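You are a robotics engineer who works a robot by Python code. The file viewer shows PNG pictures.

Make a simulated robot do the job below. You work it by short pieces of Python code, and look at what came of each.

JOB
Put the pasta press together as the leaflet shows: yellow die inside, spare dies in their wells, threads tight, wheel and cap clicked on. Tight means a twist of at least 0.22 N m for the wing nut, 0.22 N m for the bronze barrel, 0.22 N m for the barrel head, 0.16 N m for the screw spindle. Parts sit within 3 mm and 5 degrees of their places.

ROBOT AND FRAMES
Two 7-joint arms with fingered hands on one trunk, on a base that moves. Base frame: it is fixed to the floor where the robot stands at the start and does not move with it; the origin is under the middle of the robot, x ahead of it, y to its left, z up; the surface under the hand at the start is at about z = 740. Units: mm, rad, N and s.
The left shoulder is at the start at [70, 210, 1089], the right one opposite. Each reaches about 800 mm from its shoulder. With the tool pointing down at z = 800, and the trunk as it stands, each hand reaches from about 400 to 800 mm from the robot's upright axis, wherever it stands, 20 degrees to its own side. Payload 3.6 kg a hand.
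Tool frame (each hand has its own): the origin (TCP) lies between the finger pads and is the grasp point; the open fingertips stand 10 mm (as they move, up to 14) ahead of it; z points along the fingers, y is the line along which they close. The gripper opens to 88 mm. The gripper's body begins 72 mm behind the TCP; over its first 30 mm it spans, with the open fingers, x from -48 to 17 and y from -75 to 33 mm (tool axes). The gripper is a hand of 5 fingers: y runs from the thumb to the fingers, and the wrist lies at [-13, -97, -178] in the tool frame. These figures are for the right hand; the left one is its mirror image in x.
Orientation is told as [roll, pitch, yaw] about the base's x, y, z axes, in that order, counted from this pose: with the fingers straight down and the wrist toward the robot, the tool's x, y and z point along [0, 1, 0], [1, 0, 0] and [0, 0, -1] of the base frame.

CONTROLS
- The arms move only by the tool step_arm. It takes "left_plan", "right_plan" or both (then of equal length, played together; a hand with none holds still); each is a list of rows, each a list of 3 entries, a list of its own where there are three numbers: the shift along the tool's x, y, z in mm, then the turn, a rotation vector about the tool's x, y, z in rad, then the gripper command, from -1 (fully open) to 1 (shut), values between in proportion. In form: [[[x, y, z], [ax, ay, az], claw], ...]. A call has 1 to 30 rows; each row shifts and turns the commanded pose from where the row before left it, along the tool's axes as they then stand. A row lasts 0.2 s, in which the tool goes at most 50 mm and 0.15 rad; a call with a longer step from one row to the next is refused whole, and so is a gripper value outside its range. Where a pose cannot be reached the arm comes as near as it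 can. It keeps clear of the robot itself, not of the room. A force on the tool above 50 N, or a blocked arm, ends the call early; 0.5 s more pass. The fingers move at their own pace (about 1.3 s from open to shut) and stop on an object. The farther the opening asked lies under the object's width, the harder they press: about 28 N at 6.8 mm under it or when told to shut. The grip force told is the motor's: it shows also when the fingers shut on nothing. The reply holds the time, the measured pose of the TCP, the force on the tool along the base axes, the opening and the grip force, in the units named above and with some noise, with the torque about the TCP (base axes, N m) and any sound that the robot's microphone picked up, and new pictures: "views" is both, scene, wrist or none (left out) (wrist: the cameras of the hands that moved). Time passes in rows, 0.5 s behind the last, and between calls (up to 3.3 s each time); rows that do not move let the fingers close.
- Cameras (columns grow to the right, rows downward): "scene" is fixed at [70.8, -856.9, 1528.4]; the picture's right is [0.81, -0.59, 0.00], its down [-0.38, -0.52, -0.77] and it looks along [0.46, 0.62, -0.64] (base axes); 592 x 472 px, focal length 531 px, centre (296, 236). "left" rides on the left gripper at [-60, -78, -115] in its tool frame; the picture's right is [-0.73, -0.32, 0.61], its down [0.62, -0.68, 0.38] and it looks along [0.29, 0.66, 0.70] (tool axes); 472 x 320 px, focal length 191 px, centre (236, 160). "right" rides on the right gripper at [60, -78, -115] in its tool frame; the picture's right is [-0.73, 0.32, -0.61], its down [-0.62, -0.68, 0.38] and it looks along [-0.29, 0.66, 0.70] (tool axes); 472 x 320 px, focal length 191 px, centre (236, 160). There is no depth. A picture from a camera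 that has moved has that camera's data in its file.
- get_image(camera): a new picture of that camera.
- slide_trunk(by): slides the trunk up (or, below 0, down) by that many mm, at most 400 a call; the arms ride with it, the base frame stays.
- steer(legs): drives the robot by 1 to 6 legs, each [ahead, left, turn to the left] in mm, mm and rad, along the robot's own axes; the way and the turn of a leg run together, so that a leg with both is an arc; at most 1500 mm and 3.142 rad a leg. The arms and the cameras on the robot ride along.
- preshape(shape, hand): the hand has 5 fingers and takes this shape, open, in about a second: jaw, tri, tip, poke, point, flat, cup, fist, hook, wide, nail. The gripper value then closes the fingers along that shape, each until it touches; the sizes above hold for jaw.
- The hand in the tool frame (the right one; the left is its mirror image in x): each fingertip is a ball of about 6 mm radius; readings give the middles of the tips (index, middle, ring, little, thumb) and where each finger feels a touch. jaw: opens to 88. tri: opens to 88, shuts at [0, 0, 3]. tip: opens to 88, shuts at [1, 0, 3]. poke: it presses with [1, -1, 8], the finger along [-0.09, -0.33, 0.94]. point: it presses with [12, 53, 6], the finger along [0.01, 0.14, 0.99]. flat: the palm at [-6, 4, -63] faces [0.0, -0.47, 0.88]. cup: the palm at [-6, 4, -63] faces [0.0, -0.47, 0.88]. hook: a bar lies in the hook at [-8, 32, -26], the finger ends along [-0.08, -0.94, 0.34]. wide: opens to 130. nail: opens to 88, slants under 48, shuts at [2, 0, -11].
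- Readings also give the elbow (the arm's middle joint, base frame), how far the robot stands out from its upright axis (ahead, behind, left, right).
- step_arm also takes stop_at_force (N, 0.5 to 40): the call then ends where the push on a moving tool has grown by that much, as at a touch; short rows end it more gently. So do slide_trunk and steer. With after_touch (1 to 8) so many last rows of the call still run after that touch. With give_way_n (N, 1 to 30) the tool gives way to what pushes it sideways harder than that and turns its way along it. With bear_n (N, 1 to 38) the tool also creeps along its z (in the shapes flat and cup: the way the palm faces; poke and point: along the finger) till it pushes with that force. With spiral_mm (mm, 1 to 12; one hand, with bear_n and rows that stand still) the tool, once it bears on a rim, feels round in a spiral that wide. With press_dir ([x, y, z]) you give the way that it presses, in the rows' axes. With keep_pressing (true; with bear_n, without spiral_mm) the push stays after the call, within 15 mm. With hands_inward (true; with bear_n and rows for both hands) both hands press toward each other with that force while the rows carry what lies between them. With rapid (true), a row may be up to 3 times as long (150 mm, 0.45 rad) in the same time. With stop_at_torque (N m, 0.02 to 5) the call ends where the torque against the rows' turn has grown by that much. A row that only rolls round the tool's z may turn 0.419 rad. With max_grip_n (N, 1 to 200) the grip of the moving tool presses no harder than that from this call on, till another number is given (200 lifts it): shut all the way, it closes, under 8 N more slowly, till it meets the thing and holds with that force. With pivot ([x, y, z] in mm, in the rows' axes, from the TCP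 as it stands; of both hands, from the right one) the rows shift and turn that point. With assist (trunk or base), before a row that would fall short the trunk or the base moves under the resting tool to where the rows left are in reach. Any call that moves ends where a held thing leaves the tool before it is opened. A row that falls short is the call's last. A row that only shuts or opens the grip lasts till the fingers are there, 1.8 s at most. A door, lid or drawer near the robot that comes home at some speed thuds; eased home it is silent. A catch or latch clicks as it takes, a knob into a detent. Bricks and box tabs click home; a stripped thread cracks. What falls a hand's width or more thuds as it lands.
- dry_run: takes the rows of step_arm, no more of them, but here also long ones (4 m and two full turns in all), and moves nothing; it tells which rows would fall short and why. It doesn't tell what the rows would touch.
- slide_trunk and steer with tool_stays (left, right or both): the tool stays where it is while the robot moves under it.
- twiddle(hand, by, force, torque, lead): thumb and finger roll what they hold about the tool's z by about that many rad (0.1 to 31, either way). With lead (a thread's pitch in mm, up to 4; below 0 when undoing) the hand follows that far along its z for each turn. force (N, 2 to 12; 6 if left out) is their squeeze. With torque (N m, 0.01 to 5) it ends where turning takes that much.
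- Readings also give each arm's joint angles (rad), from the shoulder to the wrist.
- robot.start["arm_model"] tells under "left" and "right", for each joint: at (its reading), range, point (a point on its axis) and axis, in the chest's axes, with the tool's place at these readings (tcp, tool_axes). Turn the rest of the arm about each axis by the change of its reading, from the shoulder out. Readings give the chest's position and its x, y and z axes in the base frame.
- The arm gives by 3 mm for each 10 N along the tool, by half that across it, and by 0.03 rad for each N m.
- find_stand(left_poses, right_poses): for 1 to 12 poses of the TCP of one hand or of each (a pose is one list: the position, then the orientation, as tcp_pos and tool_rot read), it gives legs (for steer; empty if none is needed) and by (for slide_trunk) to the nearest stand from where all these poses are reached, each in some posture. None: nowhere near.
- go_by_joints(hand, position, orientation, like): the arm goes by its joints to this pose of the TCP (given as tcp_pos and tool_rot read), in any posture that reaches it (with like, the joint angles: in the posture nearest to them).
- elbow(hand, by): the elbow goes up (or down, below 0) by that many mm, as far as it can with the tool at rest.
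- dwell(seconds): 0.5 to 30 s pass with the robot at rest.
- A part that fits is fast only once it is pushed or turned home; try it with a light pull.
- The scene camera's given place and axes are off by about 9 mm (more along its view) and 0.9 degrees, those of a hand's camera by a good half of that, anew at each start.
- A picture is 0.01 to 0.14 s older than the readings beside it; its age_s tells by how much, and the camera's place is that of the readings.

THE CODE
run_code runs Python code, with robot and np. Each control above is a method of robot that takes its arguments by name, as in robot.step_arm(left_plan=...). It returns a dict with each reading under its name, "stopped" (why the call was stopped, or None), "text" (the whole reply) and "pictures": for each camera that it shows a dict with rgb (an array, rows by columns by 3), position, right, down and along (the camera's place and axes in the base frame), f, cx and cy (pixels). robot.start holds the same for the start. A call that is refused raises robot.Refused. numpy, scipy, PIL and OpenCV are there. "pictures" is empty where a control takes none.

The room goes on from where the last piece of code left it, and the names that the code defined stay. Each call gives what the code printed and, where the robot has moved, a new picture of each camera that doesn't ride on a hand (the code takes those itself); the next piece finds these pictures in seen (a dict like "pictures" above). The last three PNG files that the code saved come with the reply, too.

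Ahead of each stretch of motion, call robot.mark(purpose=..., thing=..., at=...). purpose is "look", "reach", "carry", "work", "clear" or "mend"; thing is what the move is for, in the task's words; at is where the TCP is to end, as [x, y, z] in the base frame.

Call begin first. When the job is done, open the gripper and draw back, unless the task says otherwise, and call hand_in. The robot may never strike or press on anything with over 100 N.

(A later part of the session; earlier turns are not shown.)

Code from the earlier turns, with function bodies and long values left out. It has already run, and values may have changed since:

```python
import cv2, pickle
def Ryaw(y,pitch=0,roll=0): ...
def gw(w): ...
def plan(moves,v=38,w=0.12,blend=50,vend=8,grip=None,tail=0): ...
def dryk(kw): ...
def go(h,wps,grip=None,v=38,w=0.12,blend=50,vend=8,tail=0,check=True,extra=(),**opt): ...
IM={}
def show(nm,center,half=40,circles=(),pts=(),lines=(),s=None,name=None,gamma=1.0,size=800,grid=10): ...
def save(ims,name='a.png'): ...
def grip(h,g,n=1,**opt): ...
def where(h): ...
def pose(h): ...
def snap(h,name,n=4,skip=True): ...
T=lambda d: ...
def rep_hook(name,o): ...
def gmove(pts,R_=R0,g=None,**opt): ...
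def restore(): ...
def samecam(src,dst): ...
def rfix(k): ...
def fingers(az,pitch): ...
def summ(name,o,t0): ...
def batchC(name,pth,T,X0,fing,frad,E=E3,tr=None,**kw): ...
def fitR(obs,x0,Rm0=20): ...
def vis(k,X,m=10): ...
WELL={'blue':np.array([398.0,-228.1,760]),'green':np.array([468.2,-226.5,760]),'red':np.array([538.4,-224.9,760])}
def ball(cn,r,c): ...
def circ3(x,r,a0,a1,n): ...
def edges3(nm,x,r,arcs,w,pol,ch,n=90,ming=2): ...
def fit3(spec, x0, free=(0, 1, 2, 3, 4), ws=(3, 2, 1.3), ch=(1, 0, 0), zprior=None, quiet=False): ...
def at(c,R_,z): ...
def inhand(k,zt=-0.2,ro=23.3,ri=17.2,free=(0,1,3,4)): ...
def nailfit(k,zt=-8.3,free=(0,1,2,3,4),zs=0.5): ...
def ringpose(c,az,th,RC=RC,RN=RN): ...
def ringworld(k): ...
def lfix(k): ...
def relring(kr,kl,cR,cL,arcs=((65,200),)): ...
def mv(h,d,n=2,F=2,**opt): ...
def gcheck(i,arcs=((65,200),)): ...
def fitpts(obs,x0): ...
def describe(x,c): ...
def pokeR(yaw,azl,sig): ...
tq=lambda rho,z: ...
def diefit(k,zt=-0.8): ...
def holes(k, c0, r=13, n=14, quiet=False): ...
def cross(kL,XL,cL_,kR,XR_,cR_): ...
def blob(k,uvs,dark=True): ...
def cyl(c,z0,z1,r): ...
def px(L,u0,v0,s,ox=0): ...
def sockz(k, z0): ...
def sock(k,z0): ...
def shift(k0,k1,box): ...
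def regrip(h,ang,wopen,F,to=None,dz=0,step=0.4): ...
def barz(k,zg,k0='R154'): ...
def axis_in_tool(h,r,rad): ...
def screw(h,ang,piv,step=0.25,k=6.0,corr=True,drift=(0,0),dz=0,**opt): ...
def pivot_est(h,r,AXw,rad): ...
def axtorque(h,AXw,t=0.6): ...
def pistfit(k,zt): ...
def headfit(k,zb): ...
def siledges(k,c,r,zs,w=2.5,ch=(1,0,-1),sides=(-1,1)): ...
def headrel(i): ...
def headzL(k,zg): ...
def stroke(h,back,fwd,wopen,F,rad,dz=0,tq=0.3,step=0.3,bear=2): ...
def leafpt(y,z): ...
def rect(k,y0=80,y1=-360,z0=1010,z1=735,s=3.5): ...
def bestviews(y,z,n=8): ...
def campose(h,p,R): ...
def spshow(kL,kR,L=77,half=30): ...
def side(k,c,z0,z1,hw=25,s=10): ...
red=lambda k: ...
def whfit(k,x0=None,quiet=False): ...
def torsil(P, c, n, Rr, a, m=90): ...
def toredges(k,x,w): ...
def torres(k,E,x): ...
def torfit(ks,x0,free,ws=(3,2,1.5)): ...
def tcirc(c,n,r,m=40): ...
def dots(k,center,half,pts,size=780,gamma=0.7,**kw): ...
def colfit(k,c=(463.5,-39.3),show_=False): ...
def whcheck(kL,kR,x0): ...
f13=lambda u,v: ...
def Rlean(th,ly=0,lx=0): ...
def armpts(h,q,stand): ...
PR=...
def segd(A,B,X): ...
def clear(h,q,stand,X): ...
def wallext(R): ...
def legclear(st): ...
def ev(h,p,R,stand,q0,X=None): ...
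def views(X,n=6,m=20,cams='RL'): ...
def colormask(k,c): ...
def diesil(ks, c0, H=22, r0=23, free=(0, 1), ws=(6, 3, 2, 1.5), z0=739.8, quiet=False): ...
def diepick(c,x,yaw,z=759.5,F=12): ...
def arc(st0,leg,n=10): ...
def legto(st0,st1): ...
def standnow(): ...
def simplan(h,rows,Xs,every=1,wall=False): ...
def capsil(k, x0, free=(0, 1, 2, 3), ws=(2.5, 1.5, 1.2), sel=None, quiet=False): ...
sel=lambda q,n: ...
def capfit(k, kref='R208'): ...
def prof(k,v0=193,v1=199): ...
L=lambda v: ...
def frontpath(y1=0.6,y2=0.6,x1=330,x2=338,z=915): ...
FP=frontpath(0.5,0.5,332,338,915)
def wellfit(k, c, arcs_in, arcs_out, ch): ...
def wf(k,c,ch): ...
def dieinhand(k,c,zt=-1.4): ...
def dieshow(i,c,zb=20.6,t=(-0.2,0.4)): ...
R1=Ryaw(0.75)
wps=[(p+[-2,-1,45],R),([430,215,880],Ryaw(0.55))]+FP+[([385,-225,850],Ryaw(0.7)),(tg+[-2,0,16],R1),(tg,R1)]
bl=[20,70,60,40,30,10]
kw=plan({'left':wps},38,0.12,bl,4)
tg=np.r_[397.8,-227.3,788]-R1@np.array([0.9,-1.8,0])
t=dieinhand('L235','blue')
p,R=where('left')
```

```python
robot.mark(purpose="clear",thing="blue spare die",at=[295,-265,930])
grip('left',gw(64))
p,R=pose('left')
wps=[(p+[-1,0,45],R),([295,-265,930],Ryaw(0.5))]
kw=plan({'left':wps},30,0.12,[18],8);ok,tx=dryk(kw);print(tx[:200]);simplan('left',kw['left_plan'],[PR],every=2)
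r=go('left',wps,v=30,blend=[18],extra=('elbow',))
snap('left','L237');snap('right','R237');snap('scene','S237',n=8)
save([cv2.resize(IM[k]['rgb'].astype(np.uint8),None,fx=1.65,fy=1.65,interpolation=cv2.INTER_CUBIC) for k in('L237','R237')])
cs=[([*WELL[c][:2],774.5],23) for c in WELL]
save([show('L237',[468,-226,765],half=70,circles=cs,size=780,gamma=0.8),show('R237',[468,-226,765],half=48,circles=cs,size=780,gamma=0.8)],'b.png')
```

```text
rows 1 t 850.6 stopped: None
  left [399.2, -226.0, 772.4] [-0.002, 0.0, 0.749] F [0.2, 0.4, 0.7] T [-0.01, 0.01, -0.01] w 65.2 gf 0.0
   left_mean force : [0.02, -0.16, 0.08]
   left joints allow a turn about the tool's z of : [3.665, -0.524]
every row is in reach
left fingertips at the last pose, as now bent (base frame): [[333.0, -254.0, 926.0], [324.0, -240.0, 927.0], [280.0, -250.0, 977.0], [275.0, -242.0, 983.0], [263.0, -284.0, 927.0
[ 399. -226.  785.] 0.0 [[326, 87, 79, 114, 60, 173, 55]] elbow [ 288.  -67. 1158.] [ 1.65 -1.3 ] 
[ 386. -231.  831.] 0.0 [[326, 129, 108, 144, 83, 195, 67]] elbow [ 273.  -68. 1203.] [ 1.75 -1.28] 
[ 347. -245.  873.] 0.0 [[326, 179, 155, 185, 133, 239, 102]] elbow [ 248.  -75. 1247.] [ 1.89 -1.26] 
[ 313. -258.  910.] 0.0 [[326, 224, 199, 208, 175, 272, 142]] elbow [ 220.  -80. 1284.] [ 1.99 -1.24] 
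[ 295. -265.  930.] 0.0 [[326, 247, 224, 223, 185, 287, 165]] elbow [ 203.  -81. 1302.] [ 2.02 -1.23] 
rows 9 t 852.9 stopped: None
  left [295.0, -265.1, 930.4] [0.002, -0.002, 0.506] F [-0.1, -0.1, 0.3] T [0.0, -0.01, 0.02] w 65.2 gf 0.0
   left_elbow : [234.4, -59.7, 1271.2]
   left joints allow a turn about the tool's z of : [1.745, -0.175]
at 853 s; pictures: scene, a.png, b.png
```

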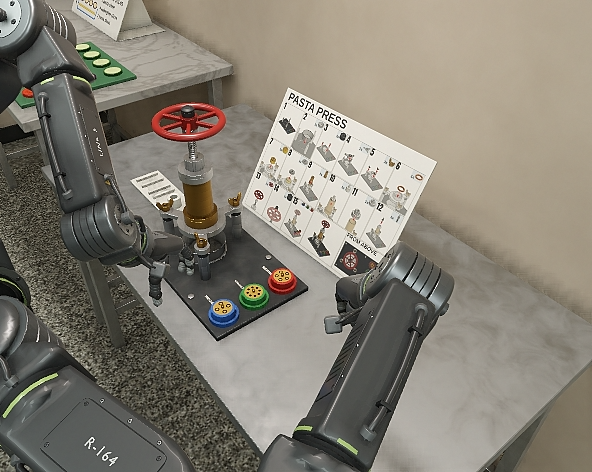

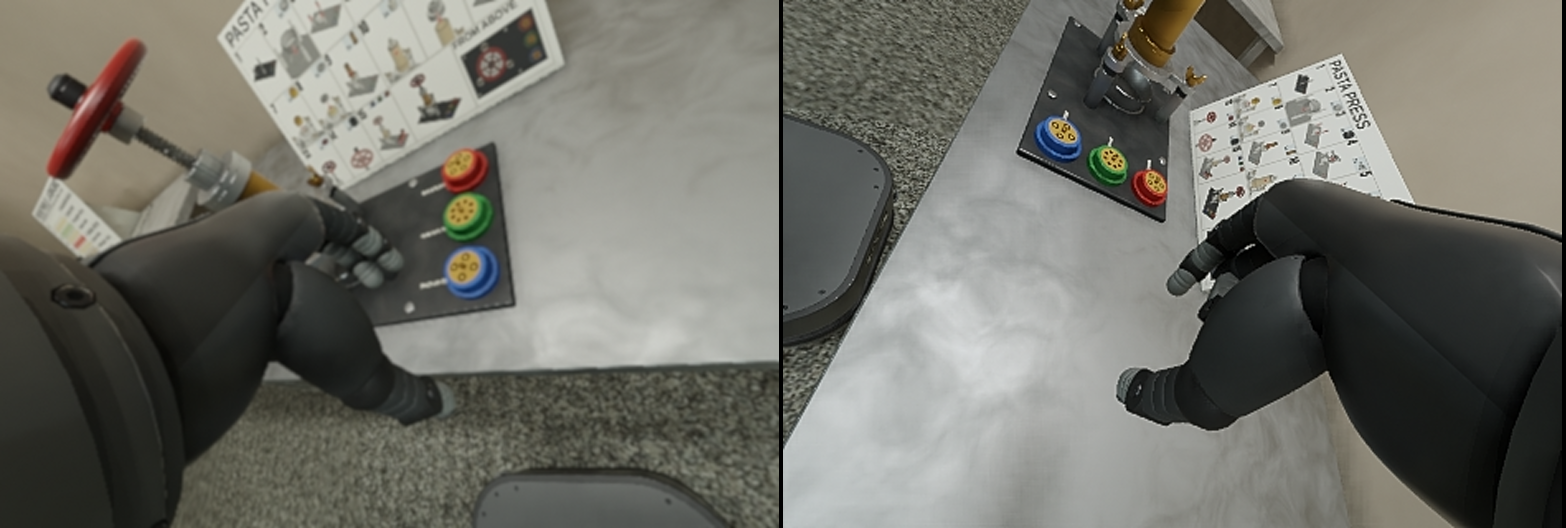

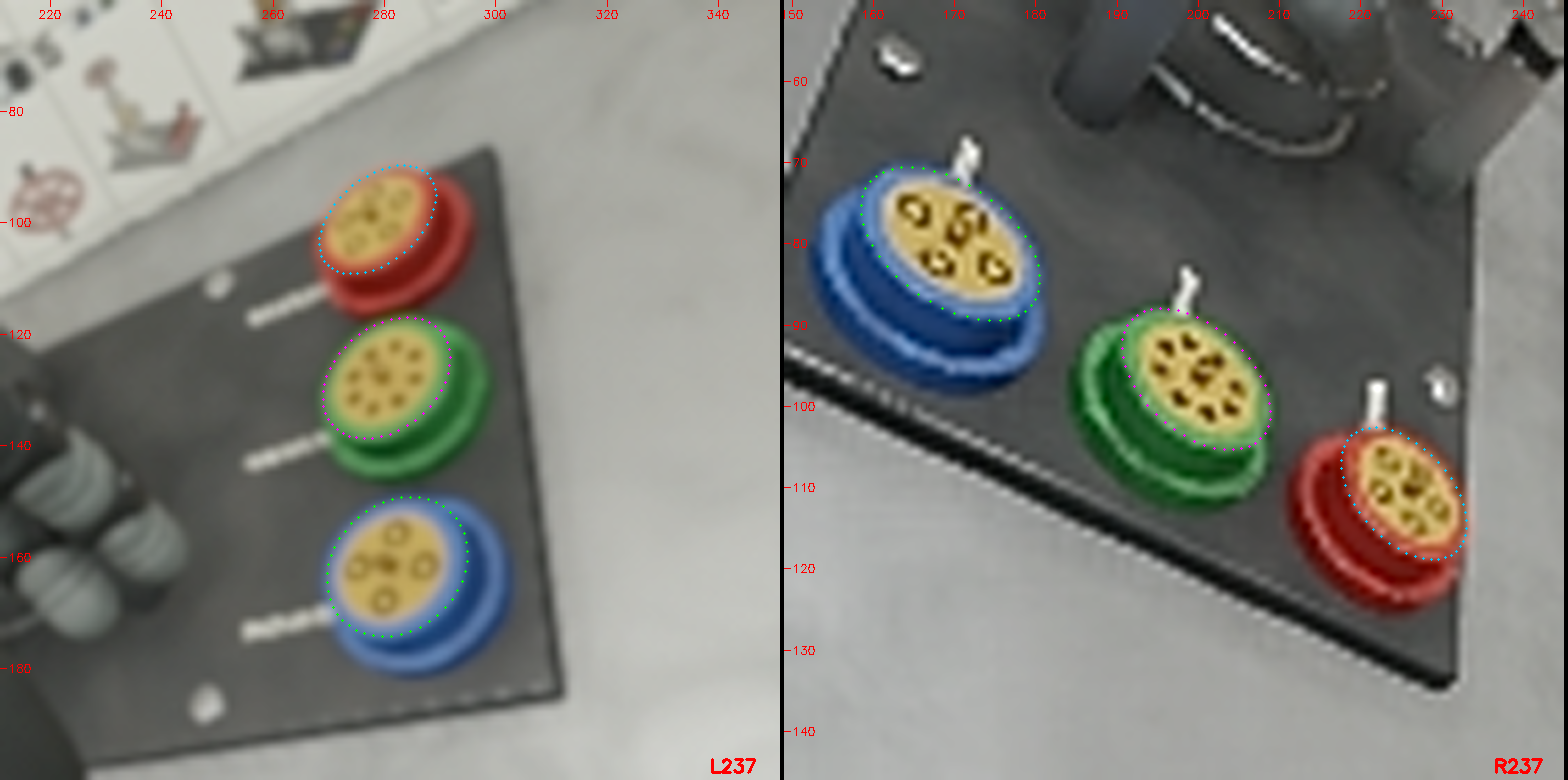

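```python
save([side('L237',(463.5,-39.5),940,1105,hw=72,s=5.5),show('S223',[464,-40,1060],half=45,size=380),show('S237',[464,-40,1060],half=45,size=380)])
d=lambda a_,b_:np.clip(np.abs(IM[a_]['rgb'].astype(float)-IM[b_]['rgb']).sum(2)*2,0,255).astype(np.uint8)
save([cv2.resize(np.repeat(d('S237',k)[...,None],3,2),None,fx=1.3,fy=1.3) for k in('S0','S223')],'b.png')
save([cv2.resize(IM['S237']['rgb'].astype(np.uint8)[80:350,110:450],None,fx=4,fy=4,interpolation=cv2.INTER_CUBIC)],'c.png')
```

```text
L237 right dir [ 0.83 -0.56]
at 853 s; pictures: a.png, b.png, c.png
```

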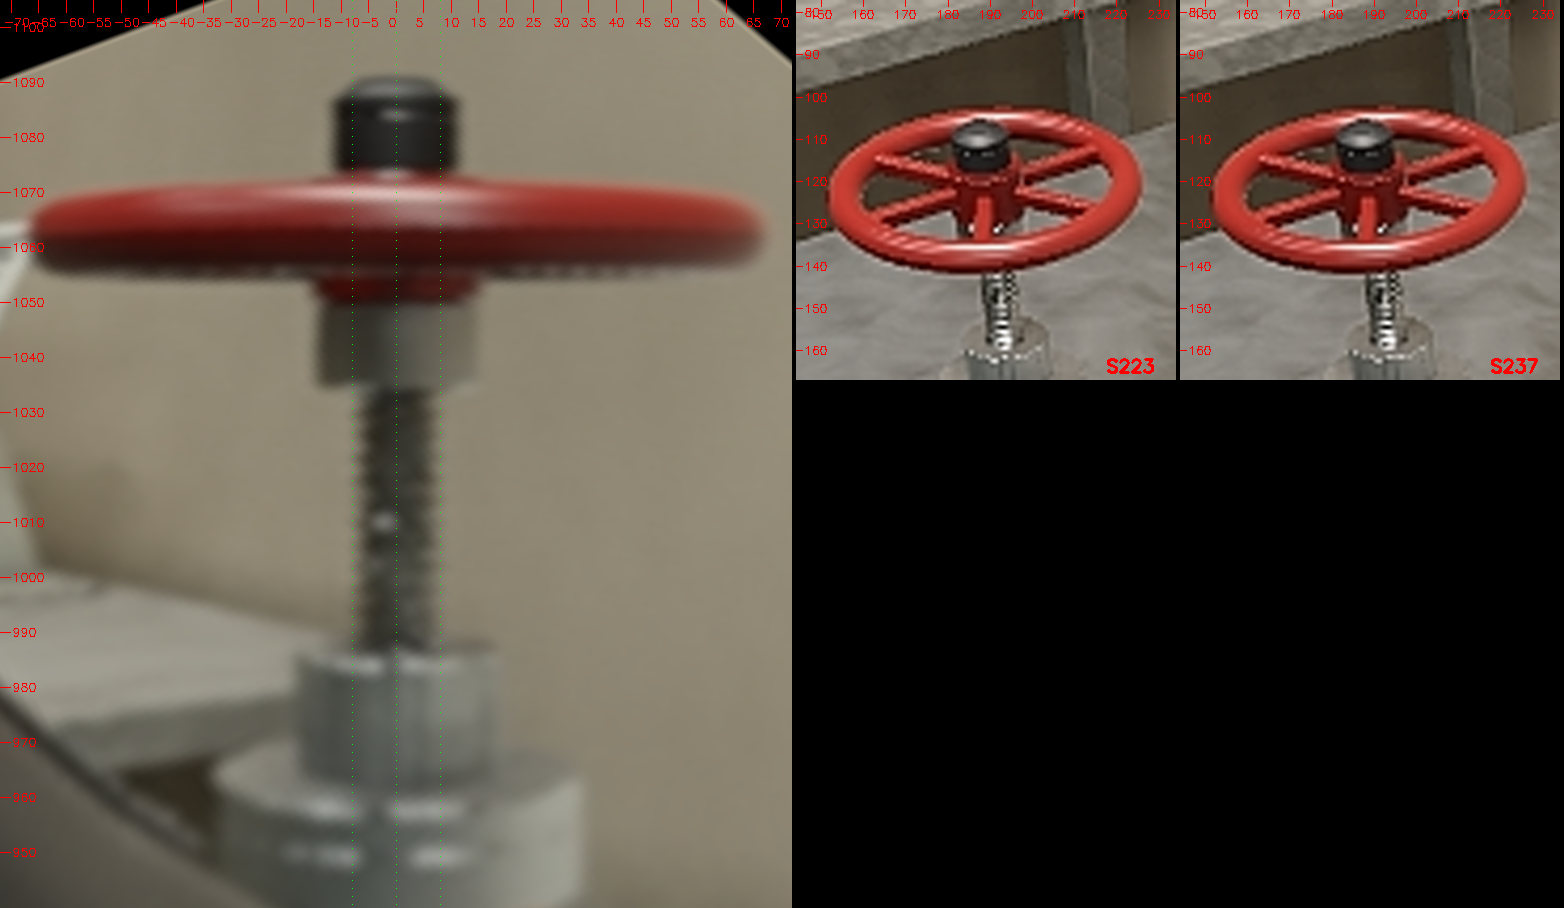

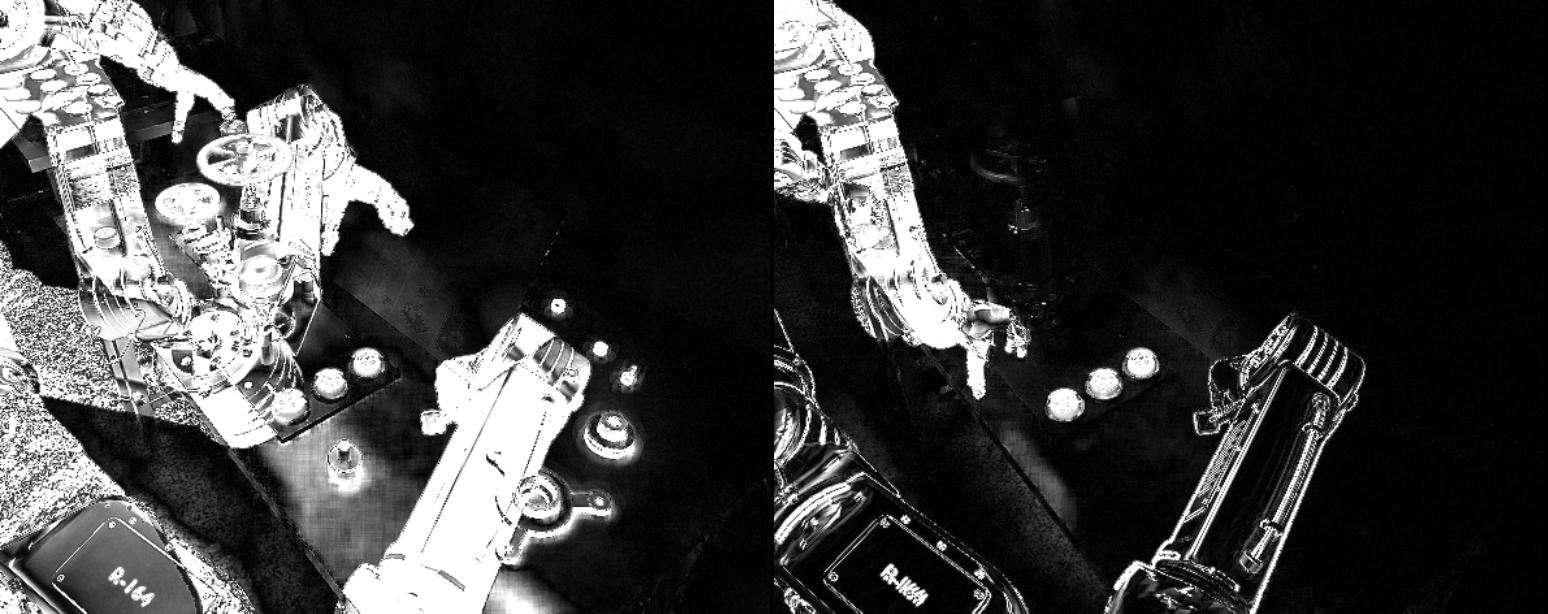

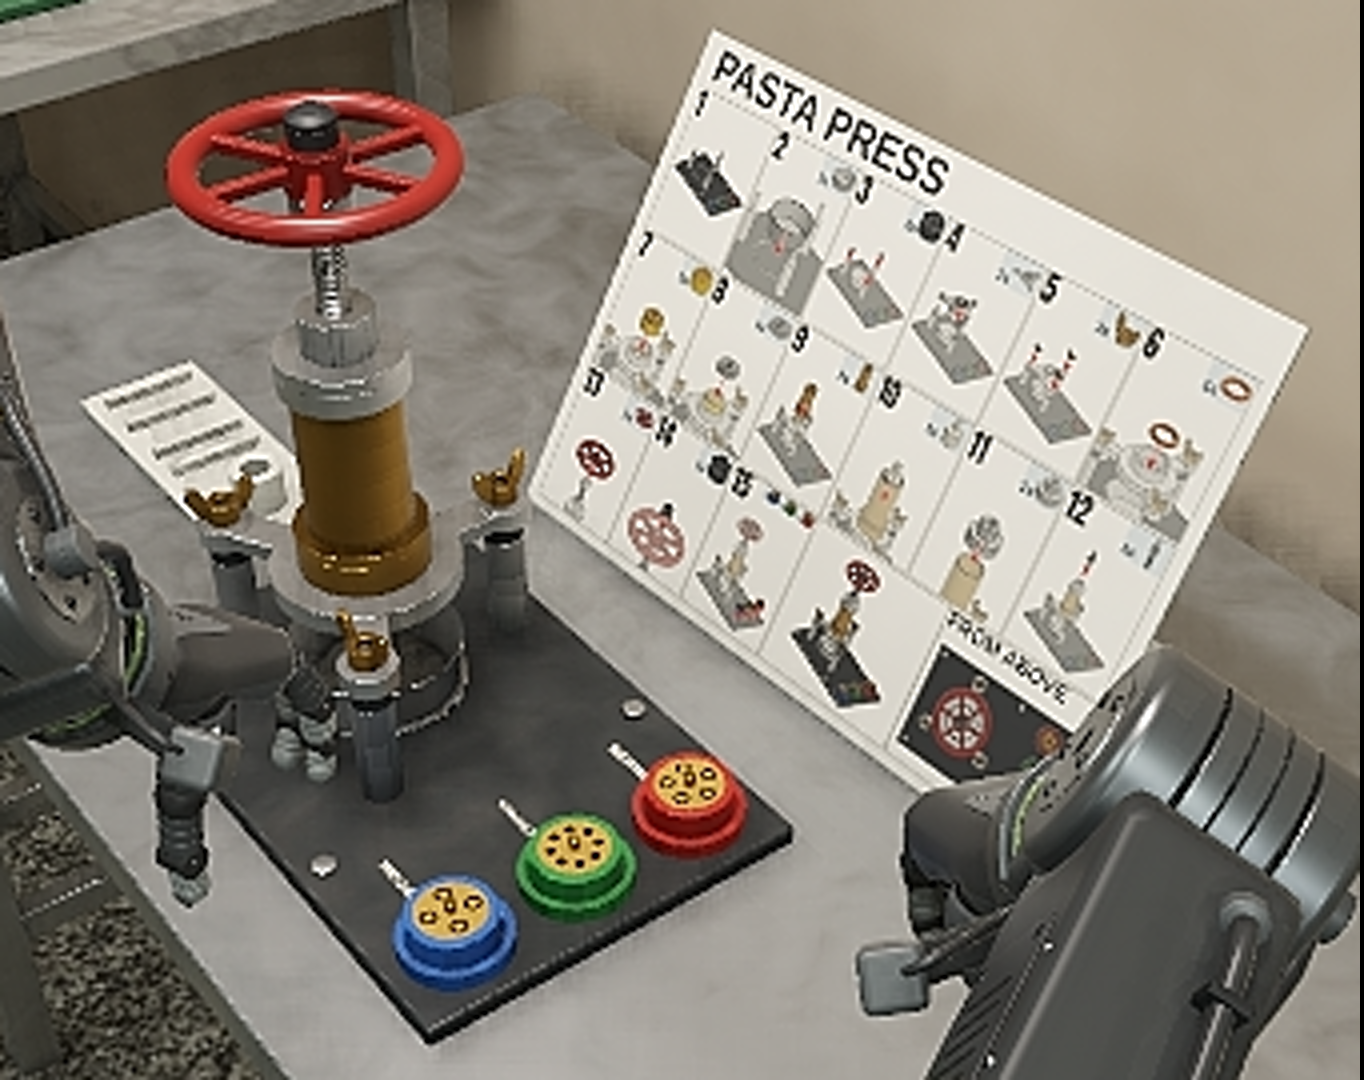

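Request:
hand_in()

```text
Handed in.
```

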